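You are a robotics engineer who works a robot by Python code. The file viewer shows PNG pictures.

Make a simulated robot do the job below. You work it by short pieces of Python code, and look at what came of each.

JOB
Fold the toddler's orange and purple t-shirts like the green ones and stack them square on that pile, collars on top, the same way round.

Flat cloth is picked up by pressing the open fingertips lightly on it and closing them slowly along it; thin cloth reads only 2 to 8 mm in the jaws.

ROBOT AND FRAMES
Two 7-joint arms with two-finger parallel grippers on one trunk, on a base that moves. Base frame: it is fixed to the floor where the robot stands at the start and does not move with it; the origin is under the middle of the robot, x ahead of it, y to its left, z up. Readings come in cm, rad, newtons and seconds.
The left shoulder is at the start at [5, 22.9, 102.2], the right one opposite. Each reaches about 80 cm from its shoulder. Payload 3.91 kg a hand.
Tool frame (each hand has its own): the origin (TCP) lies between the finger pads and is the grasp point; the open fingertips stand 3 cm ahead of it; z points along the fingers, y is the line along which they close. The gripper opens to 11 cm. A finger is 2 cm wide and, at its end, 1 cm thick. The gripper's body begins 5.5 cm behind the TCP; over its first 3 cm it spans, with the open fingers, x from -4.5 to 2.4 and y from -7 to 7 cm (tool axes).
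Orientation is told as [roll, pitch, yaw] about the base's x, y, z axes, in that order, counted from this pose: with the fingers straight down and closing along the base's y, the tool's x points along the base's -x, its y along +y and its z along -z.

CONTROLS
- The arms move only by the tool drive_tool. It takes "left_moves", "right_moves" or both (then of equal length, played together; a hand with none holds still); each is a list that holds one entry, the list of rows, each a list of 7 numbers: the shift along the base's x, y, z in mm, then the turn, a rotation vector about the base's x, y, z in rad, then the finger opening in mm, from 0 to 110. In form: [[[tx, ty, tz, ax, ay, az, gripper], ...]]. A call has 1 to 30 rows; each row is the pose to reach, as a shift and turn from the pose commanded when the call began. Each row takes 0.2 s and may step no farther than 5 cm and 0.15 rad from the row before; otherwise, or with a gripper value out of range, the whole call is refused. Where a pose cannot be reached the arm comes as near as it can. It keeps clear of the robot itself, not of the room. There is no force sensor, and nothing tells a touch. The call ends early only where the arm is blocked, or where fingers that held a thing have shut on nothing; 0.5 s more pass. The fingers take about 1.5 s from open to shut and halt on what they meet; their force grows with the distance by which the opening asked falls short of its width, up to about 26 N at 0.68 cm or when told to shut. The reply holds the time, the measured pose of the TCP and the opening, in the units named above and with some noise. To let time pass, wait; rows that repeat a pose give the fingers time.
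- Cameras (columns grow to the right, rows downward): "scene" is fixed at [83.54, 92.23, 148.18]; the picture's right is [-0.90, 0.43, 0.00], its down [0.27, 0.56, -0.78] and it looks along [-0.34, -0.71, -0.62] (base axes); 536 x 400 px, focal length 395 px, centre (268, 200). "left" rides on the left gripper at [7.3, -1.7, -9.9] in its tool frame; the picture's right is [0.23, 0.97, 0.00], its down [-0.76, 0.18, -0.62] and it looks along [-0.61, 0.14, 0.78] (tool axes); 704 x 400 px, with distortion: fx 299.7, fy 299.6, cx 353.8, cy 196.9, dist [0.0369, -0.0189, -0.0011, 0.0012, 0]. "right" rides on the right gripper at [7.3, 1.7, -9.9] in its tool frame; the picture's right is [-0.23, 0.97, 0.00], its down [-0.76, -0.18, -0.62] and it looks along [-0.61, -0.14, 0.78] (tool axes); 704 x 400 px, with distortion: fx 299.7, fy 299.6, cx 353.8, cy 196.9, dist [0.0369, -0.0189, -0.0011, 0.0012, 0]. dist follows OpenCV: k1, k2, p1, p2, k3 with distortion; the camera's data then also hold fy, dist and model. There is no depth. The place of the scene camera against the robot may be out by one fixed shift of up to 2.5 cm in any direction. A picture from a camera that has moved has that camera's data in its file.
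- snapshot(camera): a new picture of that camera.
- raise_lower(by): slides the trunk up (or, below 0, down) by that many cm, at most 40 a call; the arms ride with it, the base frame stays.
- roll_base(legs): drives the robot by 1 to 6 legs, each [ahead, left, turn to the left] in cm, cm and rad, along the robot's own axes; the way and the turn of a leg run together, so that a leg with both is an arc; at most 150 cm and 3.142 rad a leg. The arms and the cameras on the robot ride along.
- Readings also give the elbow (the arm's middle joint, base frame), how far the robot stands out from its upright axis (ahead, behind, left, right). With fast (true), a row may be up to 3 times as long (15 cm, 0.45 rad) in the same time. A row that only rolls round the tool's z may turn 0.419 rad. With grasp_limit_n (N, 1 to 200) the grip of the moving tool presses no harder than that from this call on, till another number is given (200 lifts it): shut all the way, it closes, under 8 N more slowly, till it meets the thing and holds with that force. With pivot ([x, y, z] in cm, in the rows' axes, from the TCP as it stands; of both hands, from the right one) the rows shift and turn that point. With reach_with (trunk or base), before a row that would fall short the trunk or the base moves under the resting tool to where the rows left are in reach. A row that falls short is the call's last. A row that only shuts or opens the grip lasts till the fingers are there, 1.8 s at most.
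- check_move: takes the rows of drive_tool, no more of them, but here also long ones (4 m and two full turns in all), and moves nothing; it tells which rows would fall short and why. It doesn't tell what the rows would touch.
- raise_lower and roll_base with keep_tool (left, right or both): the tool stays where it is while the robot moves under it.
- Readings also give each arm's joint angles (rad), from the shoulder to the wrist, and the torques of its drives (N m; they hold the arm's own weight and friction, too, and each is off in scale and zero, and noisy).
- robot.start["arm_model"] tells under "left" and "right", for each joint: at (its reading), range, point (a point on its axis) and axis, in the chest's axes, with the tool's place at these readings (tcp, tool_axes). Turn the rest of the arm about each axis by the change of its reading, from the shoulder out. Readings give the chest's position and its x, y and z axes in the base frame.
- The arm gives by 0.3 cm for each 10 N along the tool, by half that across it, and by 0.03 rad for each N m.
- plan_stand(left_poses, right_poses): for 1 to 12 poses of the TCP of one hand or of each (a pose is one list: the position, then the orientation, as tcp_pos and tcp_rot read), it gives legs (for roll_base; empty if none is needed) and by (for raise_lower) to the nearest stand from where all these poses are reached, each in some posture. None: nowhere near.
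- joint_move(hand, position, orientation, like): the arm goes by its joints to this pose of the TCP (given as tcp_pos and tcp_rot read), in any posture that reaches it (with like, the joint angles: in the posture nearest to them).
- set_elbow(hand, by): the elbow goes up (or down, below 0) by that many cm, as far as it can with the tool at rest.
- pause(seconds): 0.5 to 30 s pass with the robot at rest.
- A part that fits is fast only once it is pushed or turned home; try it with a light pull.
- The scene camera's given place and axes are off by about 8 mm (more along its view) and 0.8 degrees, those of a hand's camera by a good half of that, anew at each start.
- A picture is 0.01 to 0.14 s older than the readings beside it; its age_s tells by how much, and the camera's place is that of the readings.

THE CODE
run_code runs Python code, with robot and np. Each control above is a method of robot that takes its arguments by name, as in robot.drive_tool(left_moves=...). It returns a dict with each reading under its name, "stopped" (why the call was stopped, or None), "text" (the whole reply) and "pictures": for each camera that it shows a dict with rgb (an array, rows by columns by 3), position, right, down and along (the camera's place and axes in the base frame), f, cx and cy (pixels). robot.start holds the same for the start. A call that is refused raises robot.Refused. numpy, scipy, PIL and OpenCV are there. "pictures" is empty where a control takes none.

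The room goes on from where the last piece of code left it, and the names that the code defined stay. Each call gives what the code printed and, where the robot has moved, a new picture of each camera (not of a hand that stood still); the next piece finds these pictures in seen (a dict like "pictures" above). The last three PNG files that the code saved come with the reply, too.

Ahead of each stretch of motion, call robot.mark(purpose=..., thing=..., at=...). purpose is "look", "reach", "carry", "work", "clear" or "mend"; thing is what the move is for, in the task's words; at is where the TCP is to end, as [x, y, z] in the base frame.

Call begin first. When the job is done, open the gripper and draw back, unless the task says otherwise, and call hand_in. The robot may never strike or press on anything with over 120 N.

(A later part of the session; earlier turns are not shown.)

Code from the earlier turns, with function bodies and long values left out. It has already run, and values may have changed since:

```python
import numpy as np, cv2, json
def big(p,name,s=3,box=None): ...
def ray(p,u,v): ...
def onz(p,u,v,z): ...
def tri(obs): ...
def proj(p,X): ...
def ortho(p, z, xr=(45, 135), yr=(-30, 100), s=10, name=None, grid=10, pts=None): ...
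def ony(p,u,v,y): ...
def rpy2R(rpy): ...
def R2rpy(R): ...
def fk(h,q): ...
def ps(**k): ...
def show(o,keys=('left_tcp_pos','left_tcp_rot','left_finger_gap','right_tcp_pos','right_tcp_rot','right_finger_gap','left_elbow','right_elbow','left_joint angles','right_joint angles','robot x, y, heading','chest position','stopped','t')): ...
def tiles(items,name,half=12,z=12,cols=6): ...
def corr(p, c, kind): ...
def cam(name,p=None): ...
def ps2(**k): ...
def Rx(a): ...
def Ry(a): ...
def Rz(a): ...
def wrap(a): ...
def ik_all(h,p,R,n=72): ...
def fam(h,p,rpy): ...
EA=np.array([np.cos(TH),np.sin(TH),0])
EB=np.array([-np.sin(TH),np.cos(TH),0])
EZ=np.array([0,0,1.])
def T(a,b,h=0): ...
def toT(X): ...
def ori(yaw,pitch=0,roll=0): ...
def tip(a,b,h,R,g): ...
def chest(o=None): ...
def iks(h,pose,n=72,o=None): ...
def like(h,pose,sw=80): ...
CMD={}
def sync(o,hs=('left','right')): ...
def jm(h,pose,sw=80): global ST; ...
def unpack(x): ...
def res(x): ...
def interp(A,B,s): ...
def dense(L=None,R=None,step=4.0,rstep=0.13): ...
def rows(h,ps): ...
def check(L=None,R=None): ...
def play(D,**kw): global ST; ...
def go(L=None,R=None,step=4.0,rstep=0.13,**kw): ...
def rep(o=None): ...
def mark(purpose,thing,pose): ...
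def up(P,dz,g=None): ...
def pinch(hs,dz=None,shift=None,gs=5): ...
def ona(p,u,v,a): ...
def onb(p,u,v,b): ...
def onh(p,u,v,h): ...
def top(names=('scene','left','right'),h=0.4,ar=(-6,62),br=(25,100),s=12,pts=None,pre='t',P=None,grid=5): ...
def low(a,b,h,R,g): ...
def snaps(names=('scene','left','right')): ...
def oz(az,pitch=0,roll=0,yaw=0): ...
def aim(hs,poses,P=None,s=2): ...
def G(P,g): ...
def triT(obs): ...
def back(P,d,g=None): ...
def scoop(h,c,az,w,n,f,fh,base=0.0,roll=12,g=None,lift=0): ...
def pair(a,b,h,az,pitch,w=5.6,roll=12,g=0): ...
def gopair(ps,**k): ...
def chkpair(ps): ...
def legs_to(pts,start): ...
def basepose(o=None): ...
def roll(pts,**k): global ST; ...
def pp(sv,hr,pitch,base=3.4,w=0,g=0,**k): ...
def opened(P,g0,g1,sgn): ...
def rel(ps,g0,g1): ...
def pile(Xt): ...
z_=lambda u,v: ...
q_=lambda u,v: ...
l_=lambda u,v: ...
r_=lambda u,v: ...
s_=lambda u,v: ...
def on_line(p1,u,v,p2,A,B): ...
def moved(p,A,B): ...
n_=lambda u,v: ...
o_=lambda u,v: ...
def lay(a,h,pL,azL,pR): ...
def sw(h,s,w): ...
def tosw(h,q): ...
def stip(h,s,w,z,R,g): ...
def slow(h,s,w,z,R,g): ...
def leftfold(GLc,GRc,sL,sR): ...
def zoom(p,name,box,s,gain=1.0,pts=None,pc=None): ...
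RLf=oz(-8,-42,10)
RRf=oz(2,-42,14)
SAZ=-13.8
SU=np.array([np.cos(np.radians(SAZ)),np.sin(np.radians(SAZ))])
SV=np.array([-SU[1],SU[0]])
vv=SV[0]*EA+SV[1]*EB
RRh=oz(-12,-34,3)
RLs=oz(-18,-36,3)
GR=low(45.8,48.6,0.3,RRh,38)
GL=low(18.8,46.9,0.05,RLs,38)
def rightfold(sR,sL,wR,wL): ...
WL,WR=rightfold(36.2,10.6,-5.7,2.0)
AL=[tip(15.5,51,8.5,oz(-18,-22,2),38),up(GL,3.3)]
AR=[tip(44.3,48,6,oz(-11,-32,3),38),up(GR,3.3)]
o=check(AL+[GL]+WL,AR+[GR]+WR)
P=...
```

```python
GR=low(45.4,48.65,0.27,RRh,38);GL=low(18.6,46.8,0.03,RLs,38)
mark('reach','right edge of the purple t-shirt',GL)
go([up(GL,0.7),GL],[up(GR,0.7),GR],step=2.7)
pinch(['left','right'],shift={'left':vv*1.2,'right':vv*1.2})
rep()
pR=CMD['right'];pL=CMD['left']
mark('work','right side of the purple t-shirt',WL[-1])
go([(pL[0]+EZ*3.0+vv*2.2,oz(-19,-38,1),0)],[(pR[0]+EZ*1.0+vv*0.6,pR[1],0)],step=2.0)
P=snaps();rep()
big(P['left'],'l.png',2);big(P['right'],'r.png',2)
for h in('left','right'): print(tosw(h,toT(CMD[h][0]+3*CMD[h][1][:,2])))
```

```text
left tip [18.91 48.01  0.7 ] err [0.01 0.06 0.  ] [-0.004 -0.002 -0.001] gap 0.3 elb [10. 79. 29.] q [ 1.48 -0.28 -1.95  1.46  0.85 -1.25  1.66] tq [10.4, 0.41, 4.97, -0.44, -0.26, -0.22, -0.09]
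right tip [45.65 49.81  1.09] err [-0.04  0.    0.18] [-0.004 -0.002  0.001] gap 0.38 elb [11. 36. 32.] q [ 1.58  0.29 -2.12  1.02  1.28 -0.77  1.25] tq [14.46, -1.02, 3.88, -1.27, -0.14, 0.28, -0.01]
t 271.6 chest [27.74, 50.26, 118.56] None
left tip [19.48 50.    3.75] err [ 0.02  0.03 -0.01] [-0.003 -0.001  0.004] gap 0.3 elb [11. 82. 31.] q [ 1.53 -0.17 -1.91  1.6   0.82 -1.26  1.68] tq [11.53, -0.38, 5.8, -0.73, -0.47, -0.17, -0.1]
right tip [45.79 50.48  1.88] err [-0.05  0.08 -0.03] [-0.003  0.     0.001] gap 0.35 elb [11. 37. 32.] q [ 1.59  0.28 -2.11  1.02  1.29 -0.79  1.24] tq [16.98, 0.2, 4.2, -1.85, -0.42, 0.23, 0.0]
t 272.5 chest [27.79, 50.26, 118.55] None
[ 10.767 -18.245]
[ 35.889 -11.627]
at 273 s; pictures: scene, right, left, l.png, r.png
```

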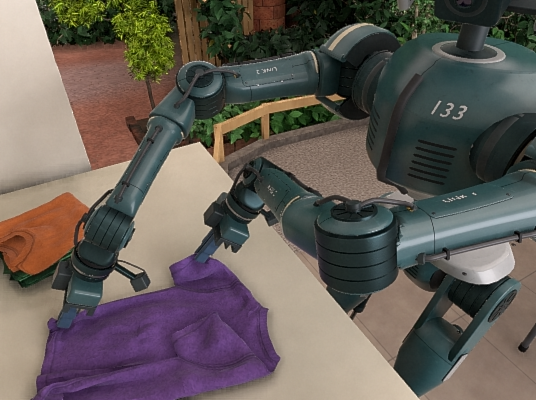

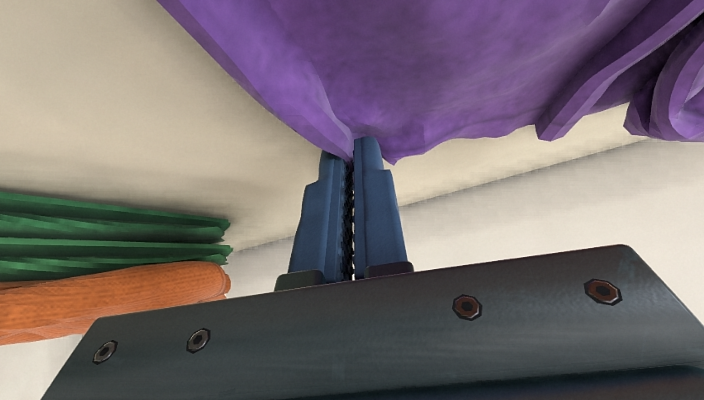

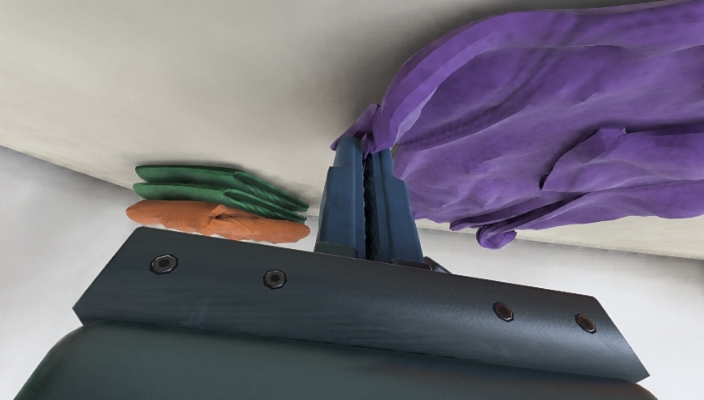

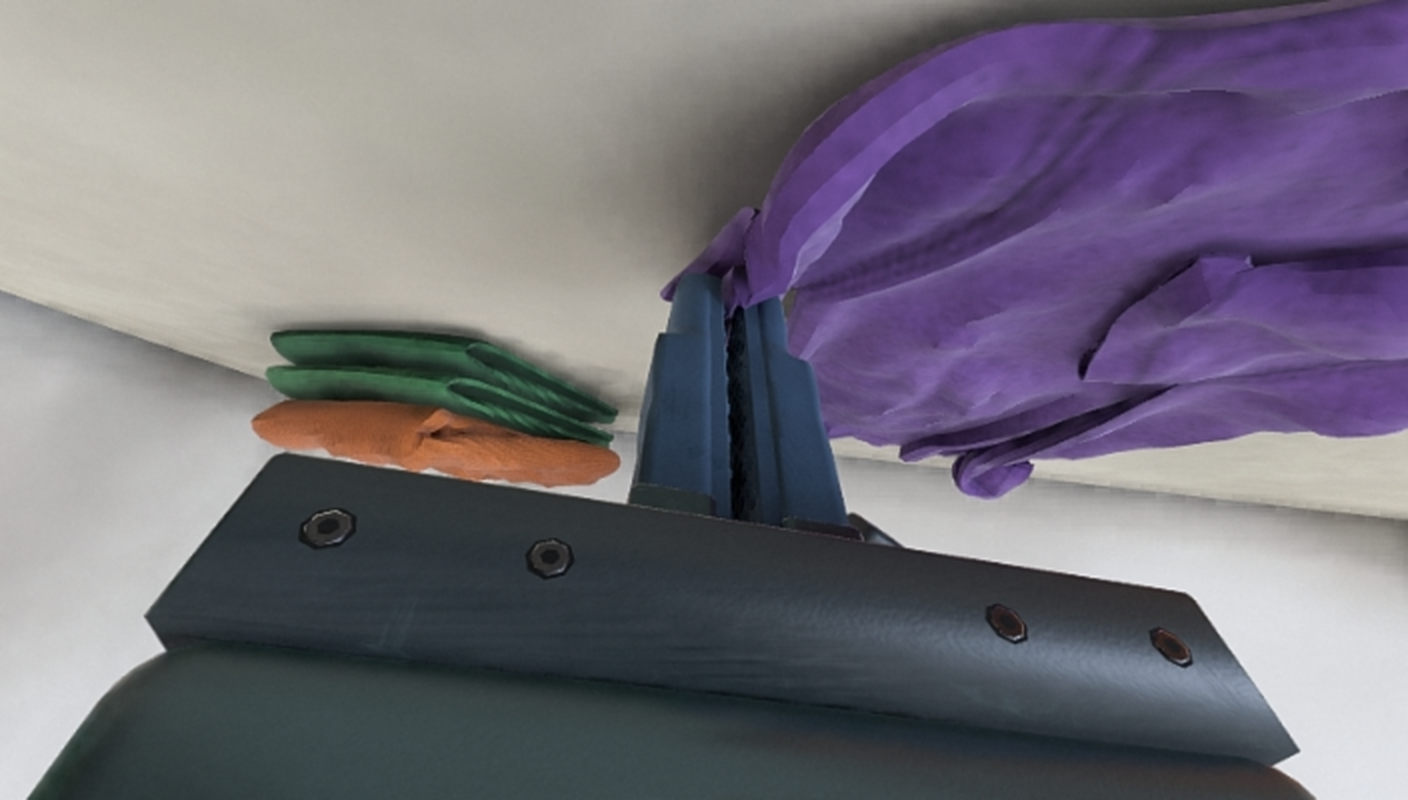

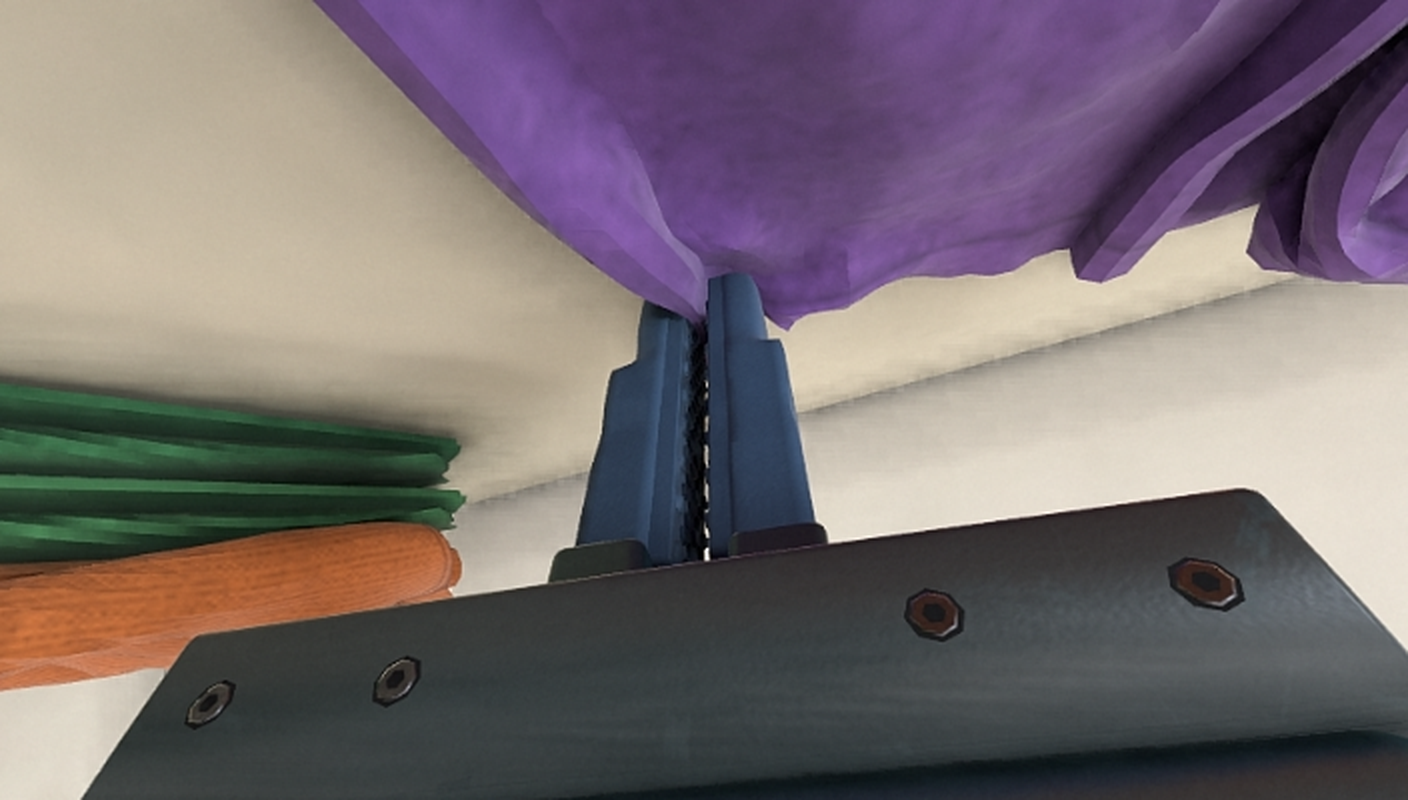

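```python
sR=35.9;sL=10.6
WR=[stip('right',sR,-11.0,2.4,oz(-12,-35,1),0),stip('right',sR,-9.3,3.3,oz(-12,-36,-4),0),stip('right',sR,-7.4,2.7,oz(-12,-37,-7),0),stip('right',sR,-5.9,1.6,oz(-12,-38,-10),0)]
WL=[stip('left',sL,-14.0,6.6,oz(-20,-40,0),0),stip('left',sL-0.2,-8.8,9.4,oz(-20,-42,-5),0),stip('left',sL,-3.4,6.4,oz(-18,-42,-10),0),stip('left',sL,1.5,2.4,oz(-16,-42,-14),0)]
o=check(WL,WR)
if 'every row' in o['text']:
    mark('work','right side of the purple t-shirt',WL[-1])
    go(WL,WR,step=2.2)
P=snaps();rep()
big(P['left'],'l.png',2);big(P['right'],'r.png',2)
gp=[sw('left',s_,w_) for s_ in(0,5,10,15,20,25,30,35,38.4) for w_ in(7.1,-9)]
top(['scene'],P=P,h=0.8,ar=(5,56),br=(40,85),s=18,pts=gp)
```

```text
every row is in reach
left tip [24.   69.28  2.32] err [-0.01  0.1  -0.08] [-0.001 -0.     0.001] gap 0.3 elb [  7. 105.  30.] q [ 1.49  0.57 -1.98  2.02  0.47 -0.89  1.76] tq [12.3, 0.56, 5.59, 0.9, -0.54, 0.06, 0.0]
right tip [47.15 56.12  1.62] err [-0.06  0.15  0.02] [0.002 0.002 0.004] gap 0.35 elb [11. 46. 30.] q [ 1.52 -0.04 -2.17  0.69  1.27 -0.95  1.18] tq [16.78, -0.23, 2.5, -1.75, -0.56, 0.0, 0.05]
t 275.5 chest [27.79, 50.26, 118.67] None
at 276 s; pictures: scene, right, left, l.png, r.png, tscene.png
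```

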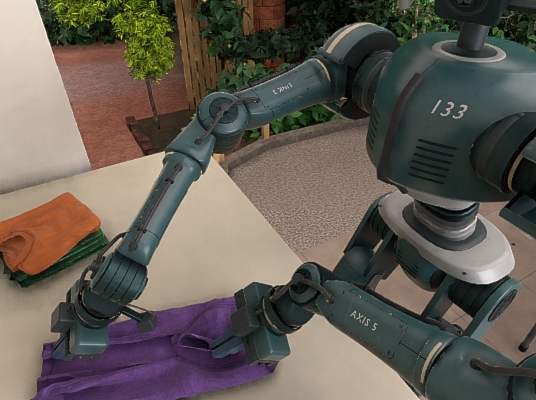

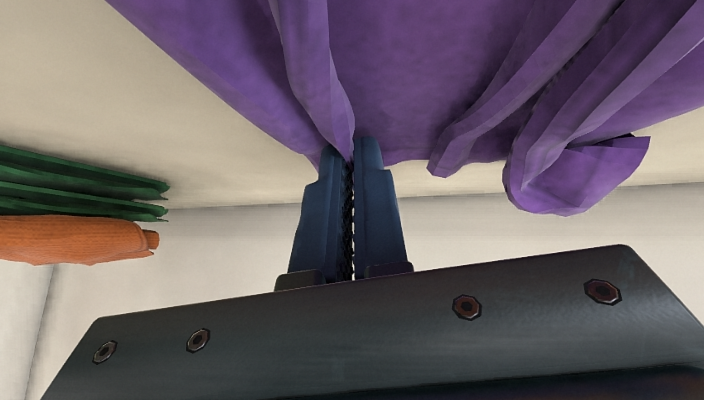

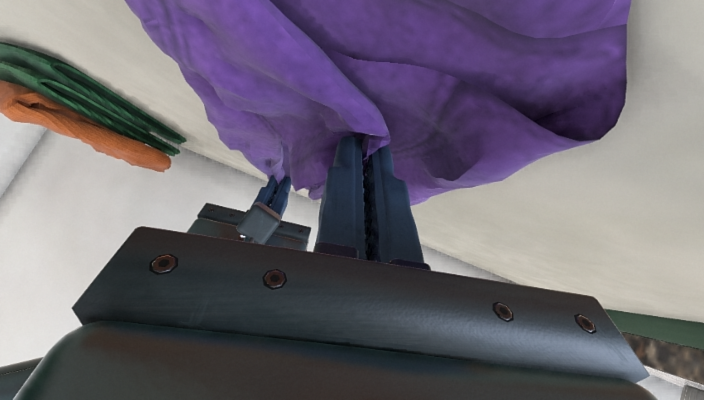

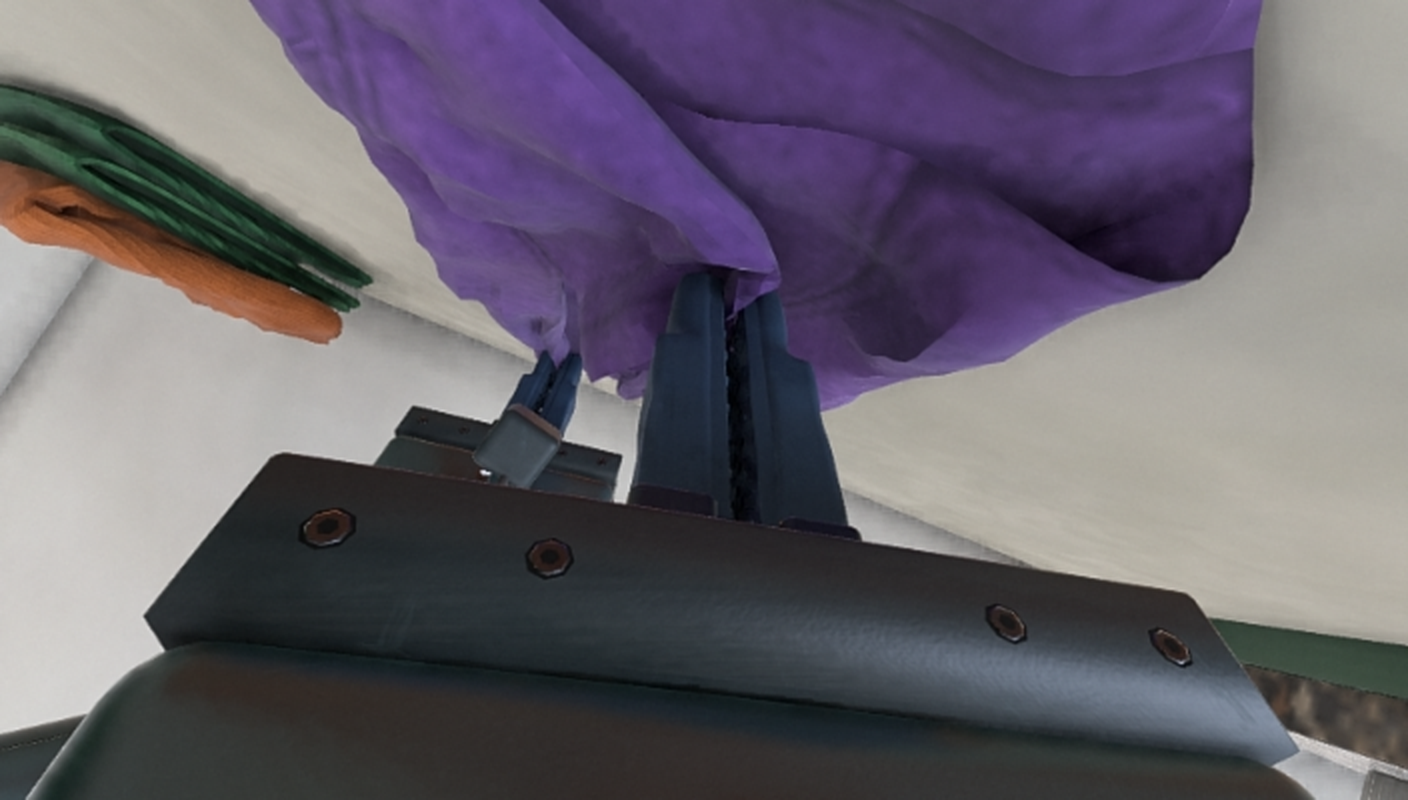

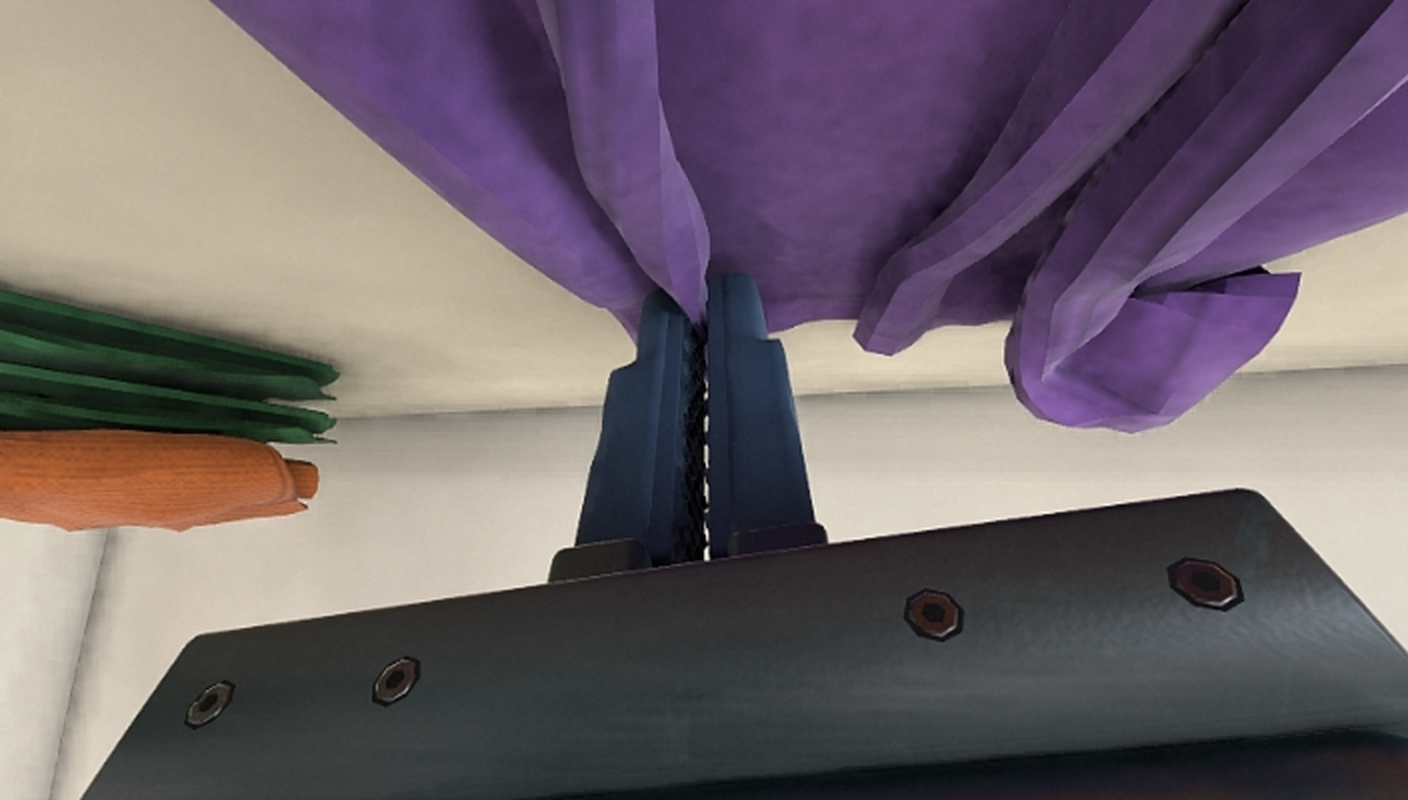

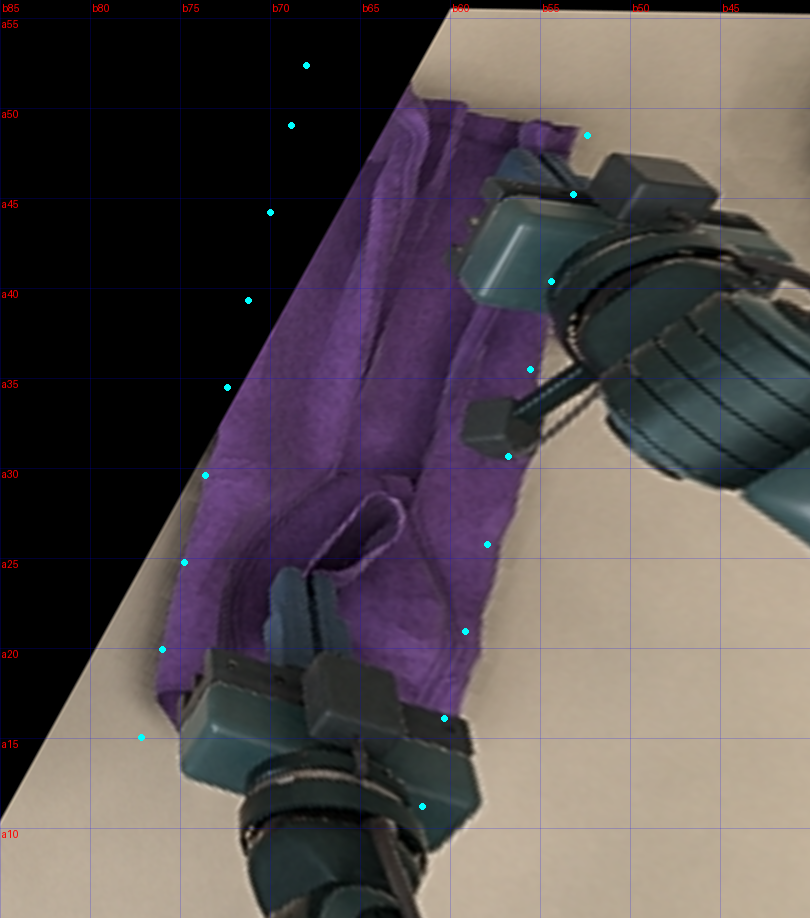

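```python
RRf=oz(-12,-38,-10);RLf=oz(-16,-42,-14)
for pit in(-44,-48):
  for az in(-10,5):
    Rb=oz(az,pit,0)
    WR=[stip('right',sR,-3.5,5,RRf,20),slow('right',32,3.5,4,Rb,14),slow('right',32,3.5,1.4,Rb,14)]+[slow('right',s_,3.5,1.4,Rb,14) for s_ in(37,38,39,40,41)]
    WL=[stip('left',10,5,7,RLf,20)]+[tip(14,80,12,oz(-10,-20,-10,-40),40)]*7
    print(pit,az,end=' ');check(WL,WR)
pr=cam('right',P['right']);print(toT(pr['position']))
for nm,uv in dict(top=(565,215),tipR=(649,137),inner=(523,188),e=(567,147),ridge=(505,170)).items():
    print(nm,[np.r_[tosw('right',onh(pr,*uv,hh)),hh].round(1) for hh in(1,2,3,3.5)])
```

```text
-44 -10 right hand would fall short: row 4, 5, 6, 7, 8 (row 4: the arm is stretched; short by 0.9 cm and 0.0 rad; no clear posture reaches the last pose from here; it does with the base 10.0 cm ahead and 0.0 to the left; with reach_with the robot looks for a place from which the rows are in reach)
-44 5 right hand would fall short: row 6, 7, 8 (row 6: the arm is stretched; short by 0.9 cm and 0.0 rad; no clear posture reaches the last pose from here; it does with the base 10.0 cm ahead and 0.0 to the left; with reach_with the robot looks for a place from which the rows are in reach)
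-48 -10 right hand would fall short: row 5, 6, 7, 8 (row 5: the arm is stretched; short by 1.1 cm and 0.0 rad; no clear posture reaches the last pose from here; it does with the base 10.0 cm ahead and 0.0 to the left; with reach_with the robot looks for a place from which the rows are in reach)
-48 5 right hand would fall short: row 7, 8 (row 7: the arm is stretched; short by 0.9 cm and 0.0 rad; the last pose is in reach with the trunk moved by -10.0 cm; with reach_with the robot looks for a place from which the rows are in reach)
[34.635 61.363  6.582]
top [array([56.7, 13.6,  1. ]), array([50.5, 10.5,  2. ]), array([44.4,  7.4,  3. ]), array([41.3,  5.9,  3.5])]
tipR [array([36.2,  6.9,  1. ]), array([33.6,  5. ,  2. ]), array([31.2,  3.1,  3. ]), array([30. ,  2.2,  3.5])]
inner [array([44.8,  5.2,  1. ]), array([40.8,  3.6,  2. ]), array([36.7,  2. ,  3. ]), array([34.8,  1.2,  3.5])]
e [array([37. ,  4.2,  1. ]), array([34.4,  2.7,  2. ]), array([31.7,  1.4,  3. ]), array([30.5,  0.6,  3.5])]
ridge [array([40.4,  2.6,  1. ]), array([37.2,  1.5,  2. ]), array([33.9,  0.4,  3. ]), array([32.3, -0.2,  3.5])]
at 276 s; pictures: scene
```

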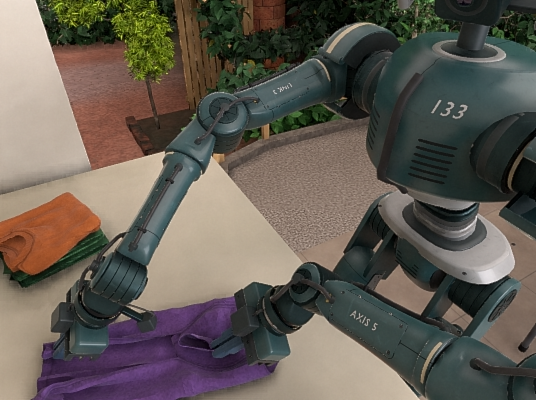

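```python
mark('work','right side of the purple t-shirt',stip('left',sL,2.9,2.3,RLf,0))
go([stip('left',sL,2.9,2.25,RLf,0)],[stip('right',sR,-5.9,1.45,RRf,0)],step=1.0)
WL=[stip('left',sL,3.3,2.25,RLf,18),stip('left',sL,3.3,2.25,RLf,20),stip('left',sL,5.3,2.5,RLf,20),stip('left',sL-0.5,6.5,6.5,RLf,24),tip(19,76,11,oz(-15,-28,-10,-10),30),tip(14,76,14,oz(-14,-14,-6,-20),36)]
WR=[stip('right',sR,-5.5,1.45,RRf,18),stip('right',sR,-5.5,1.45,RRf,20),stip('right',sR,-3.3,1.5,RRf,20),stip('right',sR-0.8,-2.6,5.5,RRf,20),tip(44.5,62,9,oz(-4,-30,-4),18),tip(42,65,10,oz(2,-24,0),16)]
o=check(WL,WR)
if 'every row' in o['text']:
    mark('clear','right side of the purple t-shirt',WL[-1])
    go(WL,WR,step=[2.6,2.6,2.6,2.6,4,4])
P=snaps();rep()
big(P['right'],'r.png',2)
top(['left','scene'],P=P,h=1.2,ar=(5,58),br=(45,85),s=17,pts=gp)
```

```text
every row is in reach
left tip [13.98 76.11 14.01] err [-0.04  0.12  0.01] [-0.002 -0.005  0.003] gap 3.59 elb [  3. 107.  44.] q [ 2.1   0.68 -2.04  2.22  1.61 -1.06  0.92] tq [9.6, -1.12, 5.21, -1.89, -0.21, 0.18, -0.01]
right tip [41.99 65.12 10.11] err [-0.01  0.11  0.11] [0.002 0.    0.004] gap 1.65 elb [11. 45. 36.] q [ 1.69  0.03 -1.93  0.89  1.57 -1.09  0.89] tq [16.01, 0.08, 4.31, -2.06, -0.3, 0.23, -0.03]
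t 279.6 chest [27.78, 50.32, 118.56] None
at 280 s; pictures: scene, right, left, r.png, tleft.png, tscene.png
```

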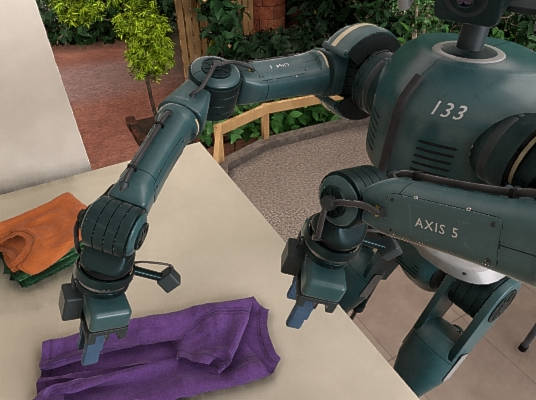

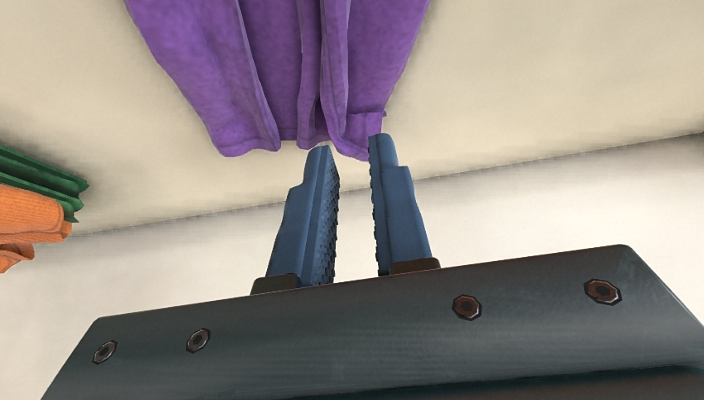

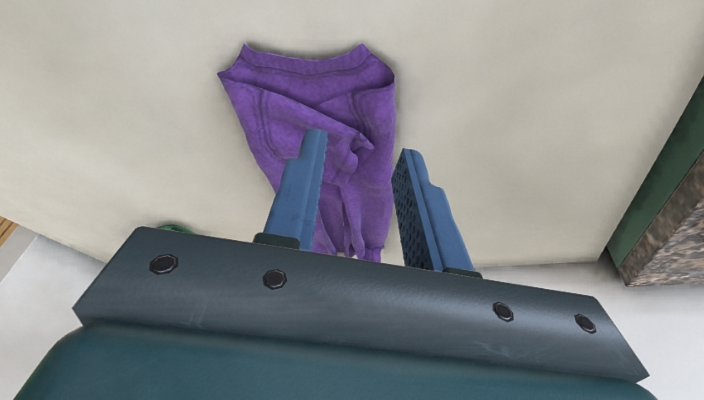

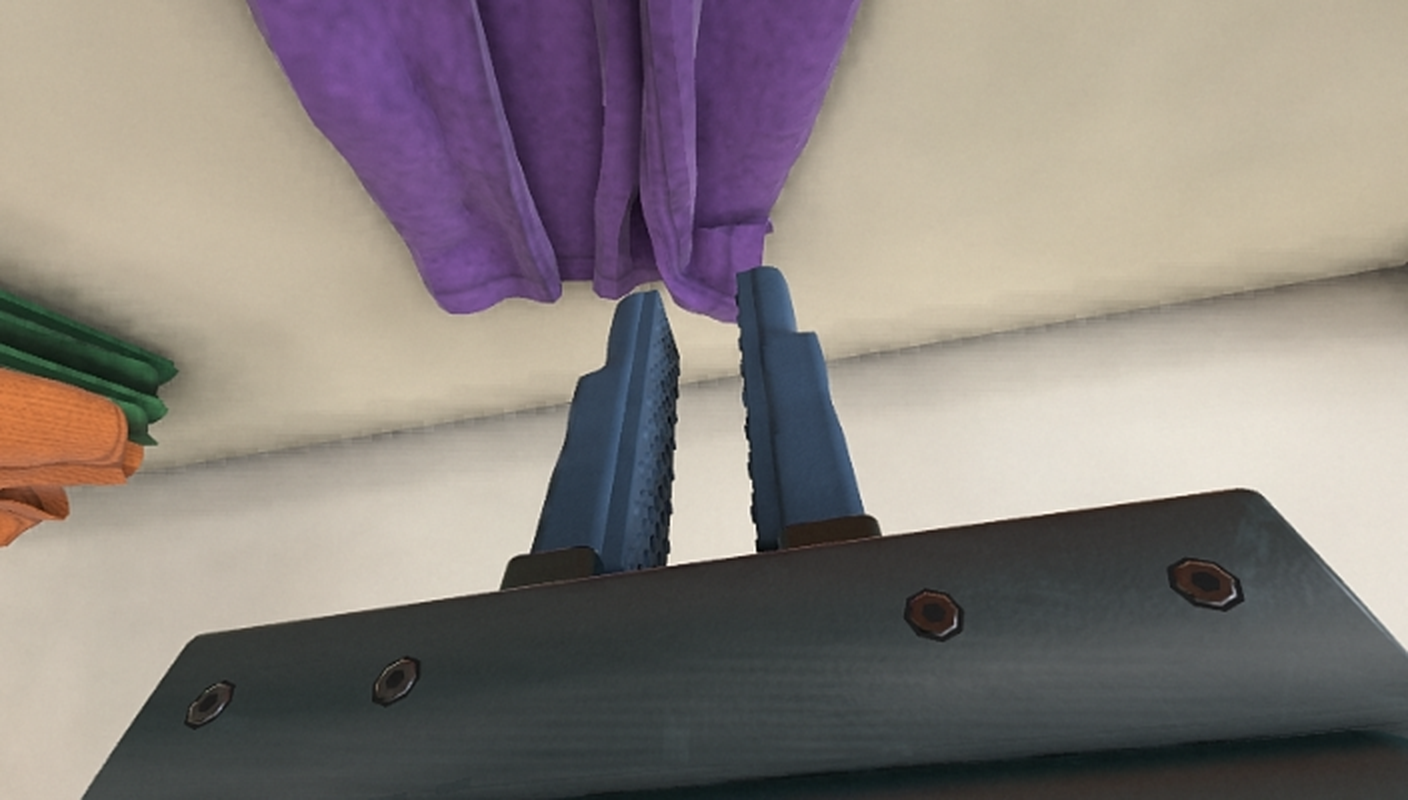

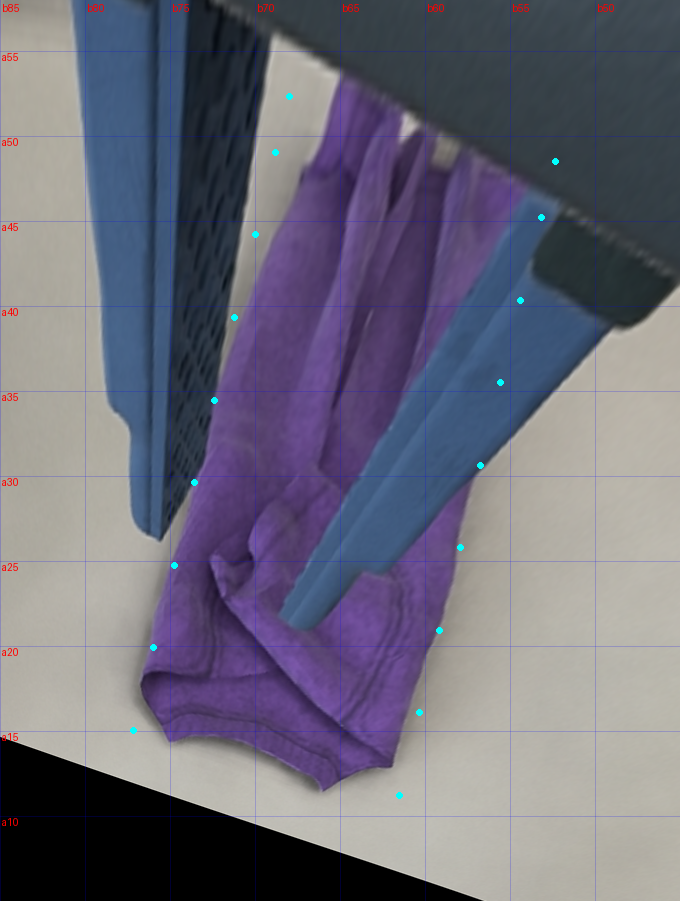

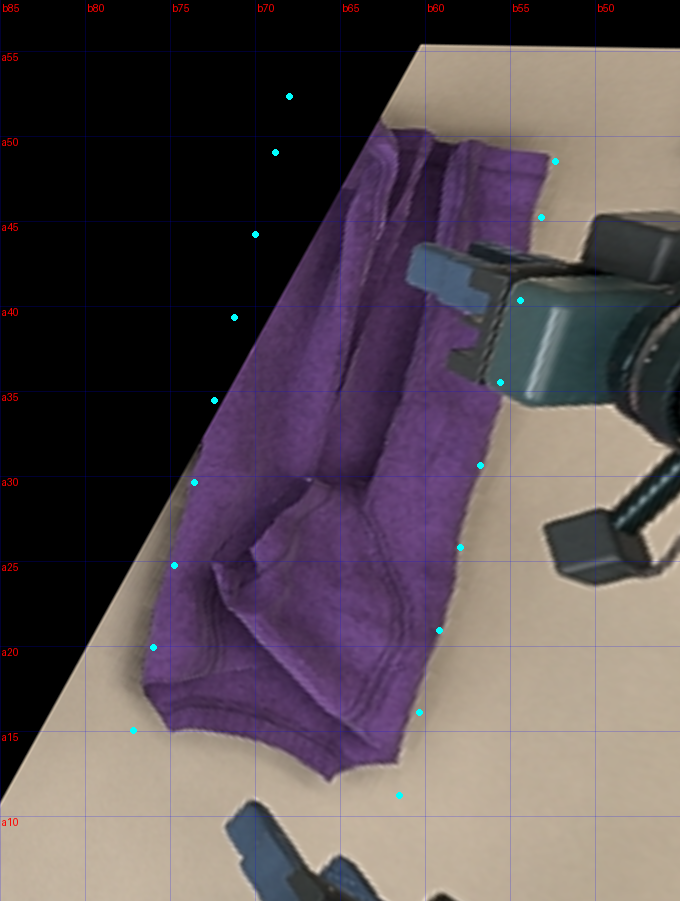

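```python
zoom(P['right'],'r.png',(280,60,420,180),8,1.4)
zoom(P['left'],'l.png',(300,200,410,275),10,1.4)
top(['right'],P=P,h=1.2,ar=(35,60),br=(48,76),s=30,pts=gp)
pr=cam('right',P['right']);pl=cam('left',P['left']);print(toT(pr['position']),toT(pl['position']))
```

```text
[30.26  66.359 18.454] [ 3.673 80.453 24.735]
at 280 s; pictures: r.png, l.png, tright.png
```

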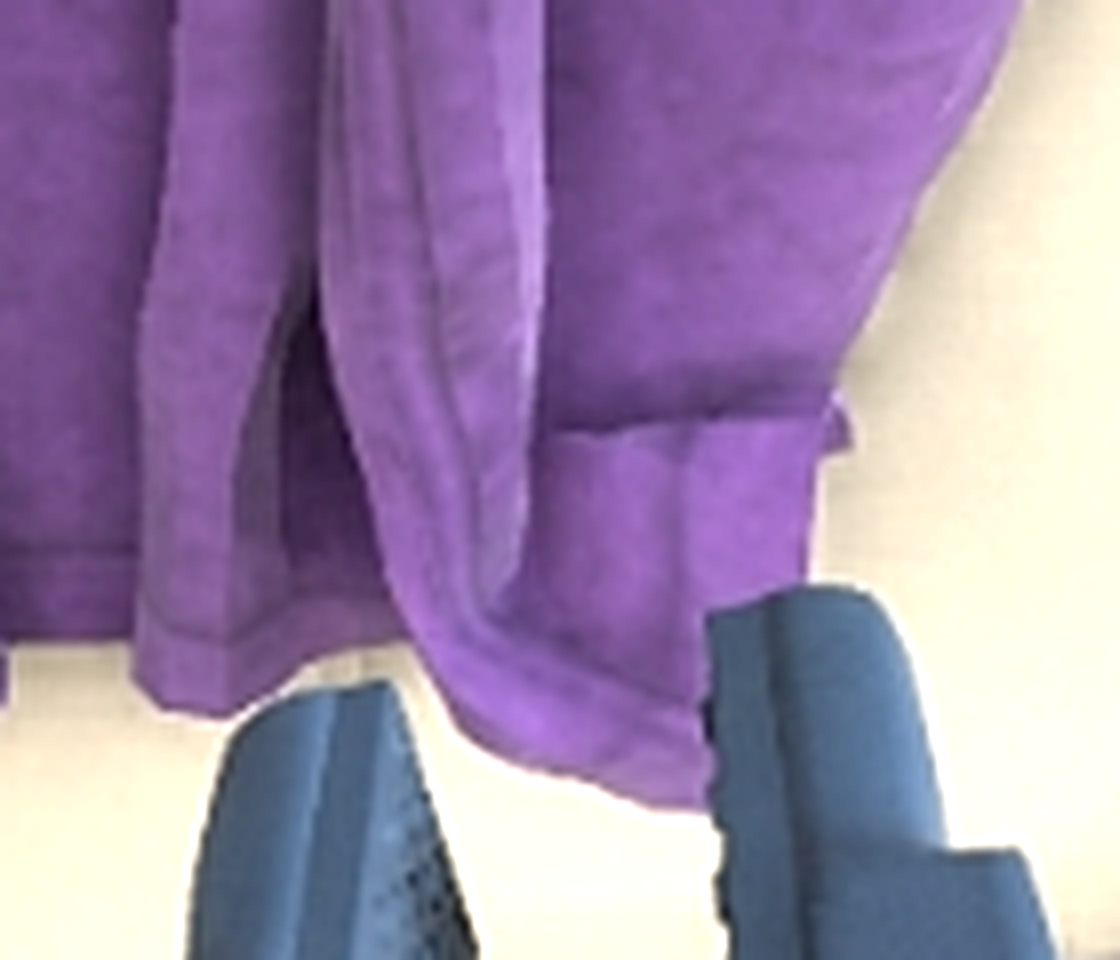

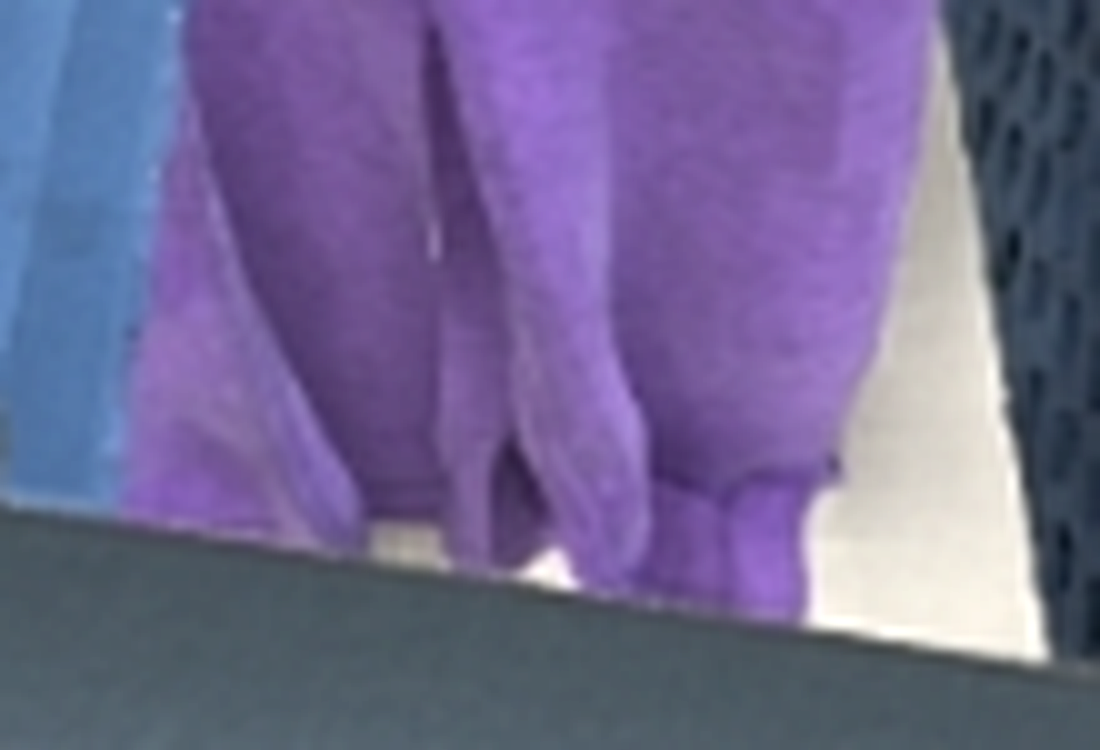

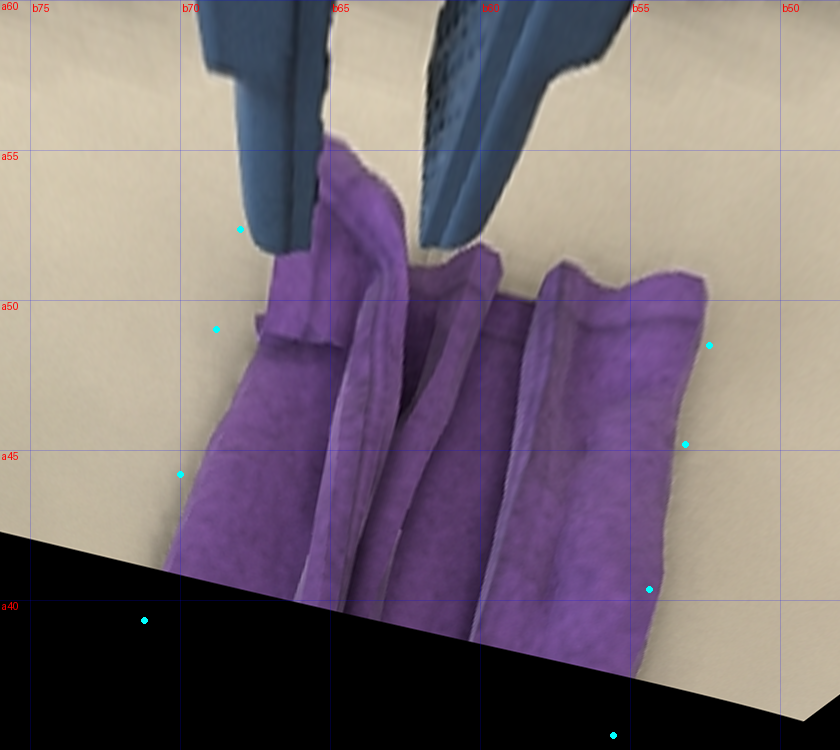

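```python
ok=None
for az,pit in((12,-47),(18,-47),(24,-47),(24,-49)):
    Rb=oz(az,pit,0)
    WR=[low(44,67.5,5.5,oz(az*0.7,-40,0),10),low(46,67.3,1.7,Rb,10),low(48.5,66.4,1.35,Rb,10),low(51,65.4,1.2,Rb,10),low(53.6,64.5,1.1,Rb,10),low(53.0,64.3,5.0,Rb,12)]
    print(az,pit,end=' ');o=check(None,WR)
    if 'every row' in o['text']: ok=WR;break
if ok:
    for w in ok: print('cam',toT(w[0]+w[1]@np.array([7.3,1.7,-9.9])).round(1))
```

```text
12 -47 right hand would fall short: row 5 (row 5: the arm is stretched; short by 1.3 cm and 0.0 rad; another posture of the arm reaches the last pose; with reach_with the robot looks for a place from which the rows are in reach)
18 -47 right hand would fall short: row 5 (row 5: the arm is stretched; short by 1.2 cm and 0.0 rad; another posture of the arm reaches the last pose; with reach_with the robot looks for a place from which the rows are in reach)
24 -47 right hand would fall short: row 5 (row 5: the arm is stretched; short by 1.4 cm and 0.0 rad; another posture of the arm reaches the last pose; with reach_with the robot looks for a place from which the rows are in reach)
24 -49 right hand would fall short: row 5 (row 5: the arm is stretched; short by 0.9 cm and 0.0 rad; another posture of the arm reaches the last pose; with reach_with the robot looks for a place from which the rows are in reach)
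at 280 s; pictures: scene
```

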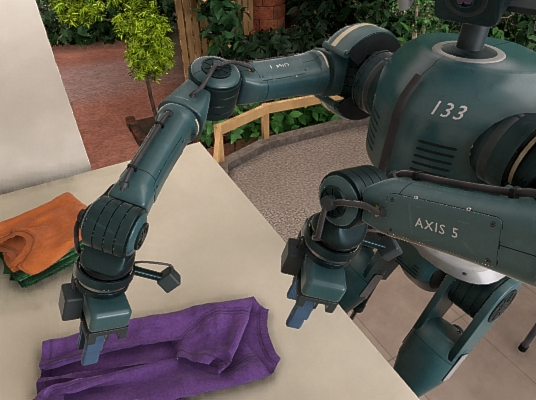

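```python
rep()
ok=None
for az,pit,ae in((15,-47,52.3),(15,-48,52.0),(18,-48,51.8)):
    Rb=oz(az,pit,0)
    WR=[low(44,67.5,5.5,oz(az*0.7,-40,0),10),low(46,67.3,1.7,Rb,10),low(48.5,66.4,1.35,Rb,10),low(50.6,65.4,1.2,Rb,10),low(ae,64.4,1.1,Rb,10),low(ae-1.2,64.0,5.0,Rb,12)]
    print(az,pit,ae,end=' ');o=check(None,WR)
    if 'every row' in o['text']: ok=WR;break
if ok:
    for w in ok: print('cam',toT(w[0]+w[1]@np.array([7.3,1.7,-9.9])).round(1))
```

```text
left tip [13.98 76.11 14.01] err [-0.04  0.12  0.01] [-0.002 -0.005  0.003] gap 3.59 elb [  3. 107.  44.] q [ 2.1   0.68 -2.04  2.22  1.61 -1.06  0.92] tq [9.6, -1.12, 5.21, -1.89, -0.21, 0.18, -0.01]
right tip [41.99 65.12 10.11] err [-0.01  0.11  0.11] [0.002 0.    0.004] gap 1.65 elb [11. 45. 36.] q [ 1.69  0.03 -1.93  0.89  1.57 -1.09  0.89] tq [16.01, 0.08, 4.31, -2.06, -0.3, 0.23, -0.03]
t 279.6 chest [27.78, 50.32, 118.56] None
15 -47 52.3 every row is in reach
cam [30.  66.6 11.3]
cam [31.6 65.2  5.8]
cam [34.1 64.3  5.5]
cam [36.2 63.3  5.3]
cam [37.9 62.3  5.2]
cam [36.7 61.9  9.1]
at 280 s; pictures: scene
```

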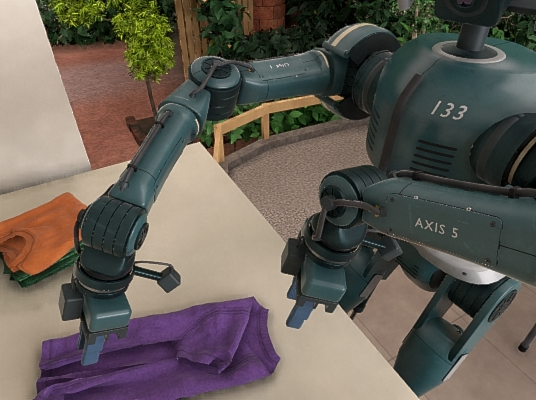

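```python
mark('mend','cuffed hem corner of the purple t-shirt',ok[-2])
go(None,ok[:5],step=[4,3,2,2,2])
P1=snaps(['right']);big(P1['right'],'r1.png',2)
go(None,[ok[5],tip(45,62.5,10,oz(6,-30,0,5),20)],step=3.5)
P=snaps();rep()
zoom(P['right'],'r.png',(200,0,520,200),4,1.3)
top(['right'],P=P,h=1.2,ar=(35,60),br=(48,76),s=30,pts=gp)
```

```text
left tip [14.  76.1 14. ] err [-0.02  0.11 -0.  ] [-0.002 -0.005  0.003] gap 3.59 elb [  3. 107.  44.] q [ 2.09  0.68 -2.04  2.22  1.61 -1.05  0.92] tq [10.2, -1.08, 5.02, -2.0, -0.18, 0.17, -0.07]
right tip [44.95 62.53  9.98] err [-0.04  0.02 -0.02] [ 0.003  0.003 -0.001] gap 2.08 elb [11. 43. 35.] q [ 1.69  0.09 -1.98  0.91  1.54 -0.94  0.73] tq [16.0, -0.55, 4.64, -2.21, -0.28, 0.37, -0.04]
t 283.7 chest [27.81, 50.27, 118.58] None
at 284 s; pictures: scene, right, r1.png, r.png, tright.png
```

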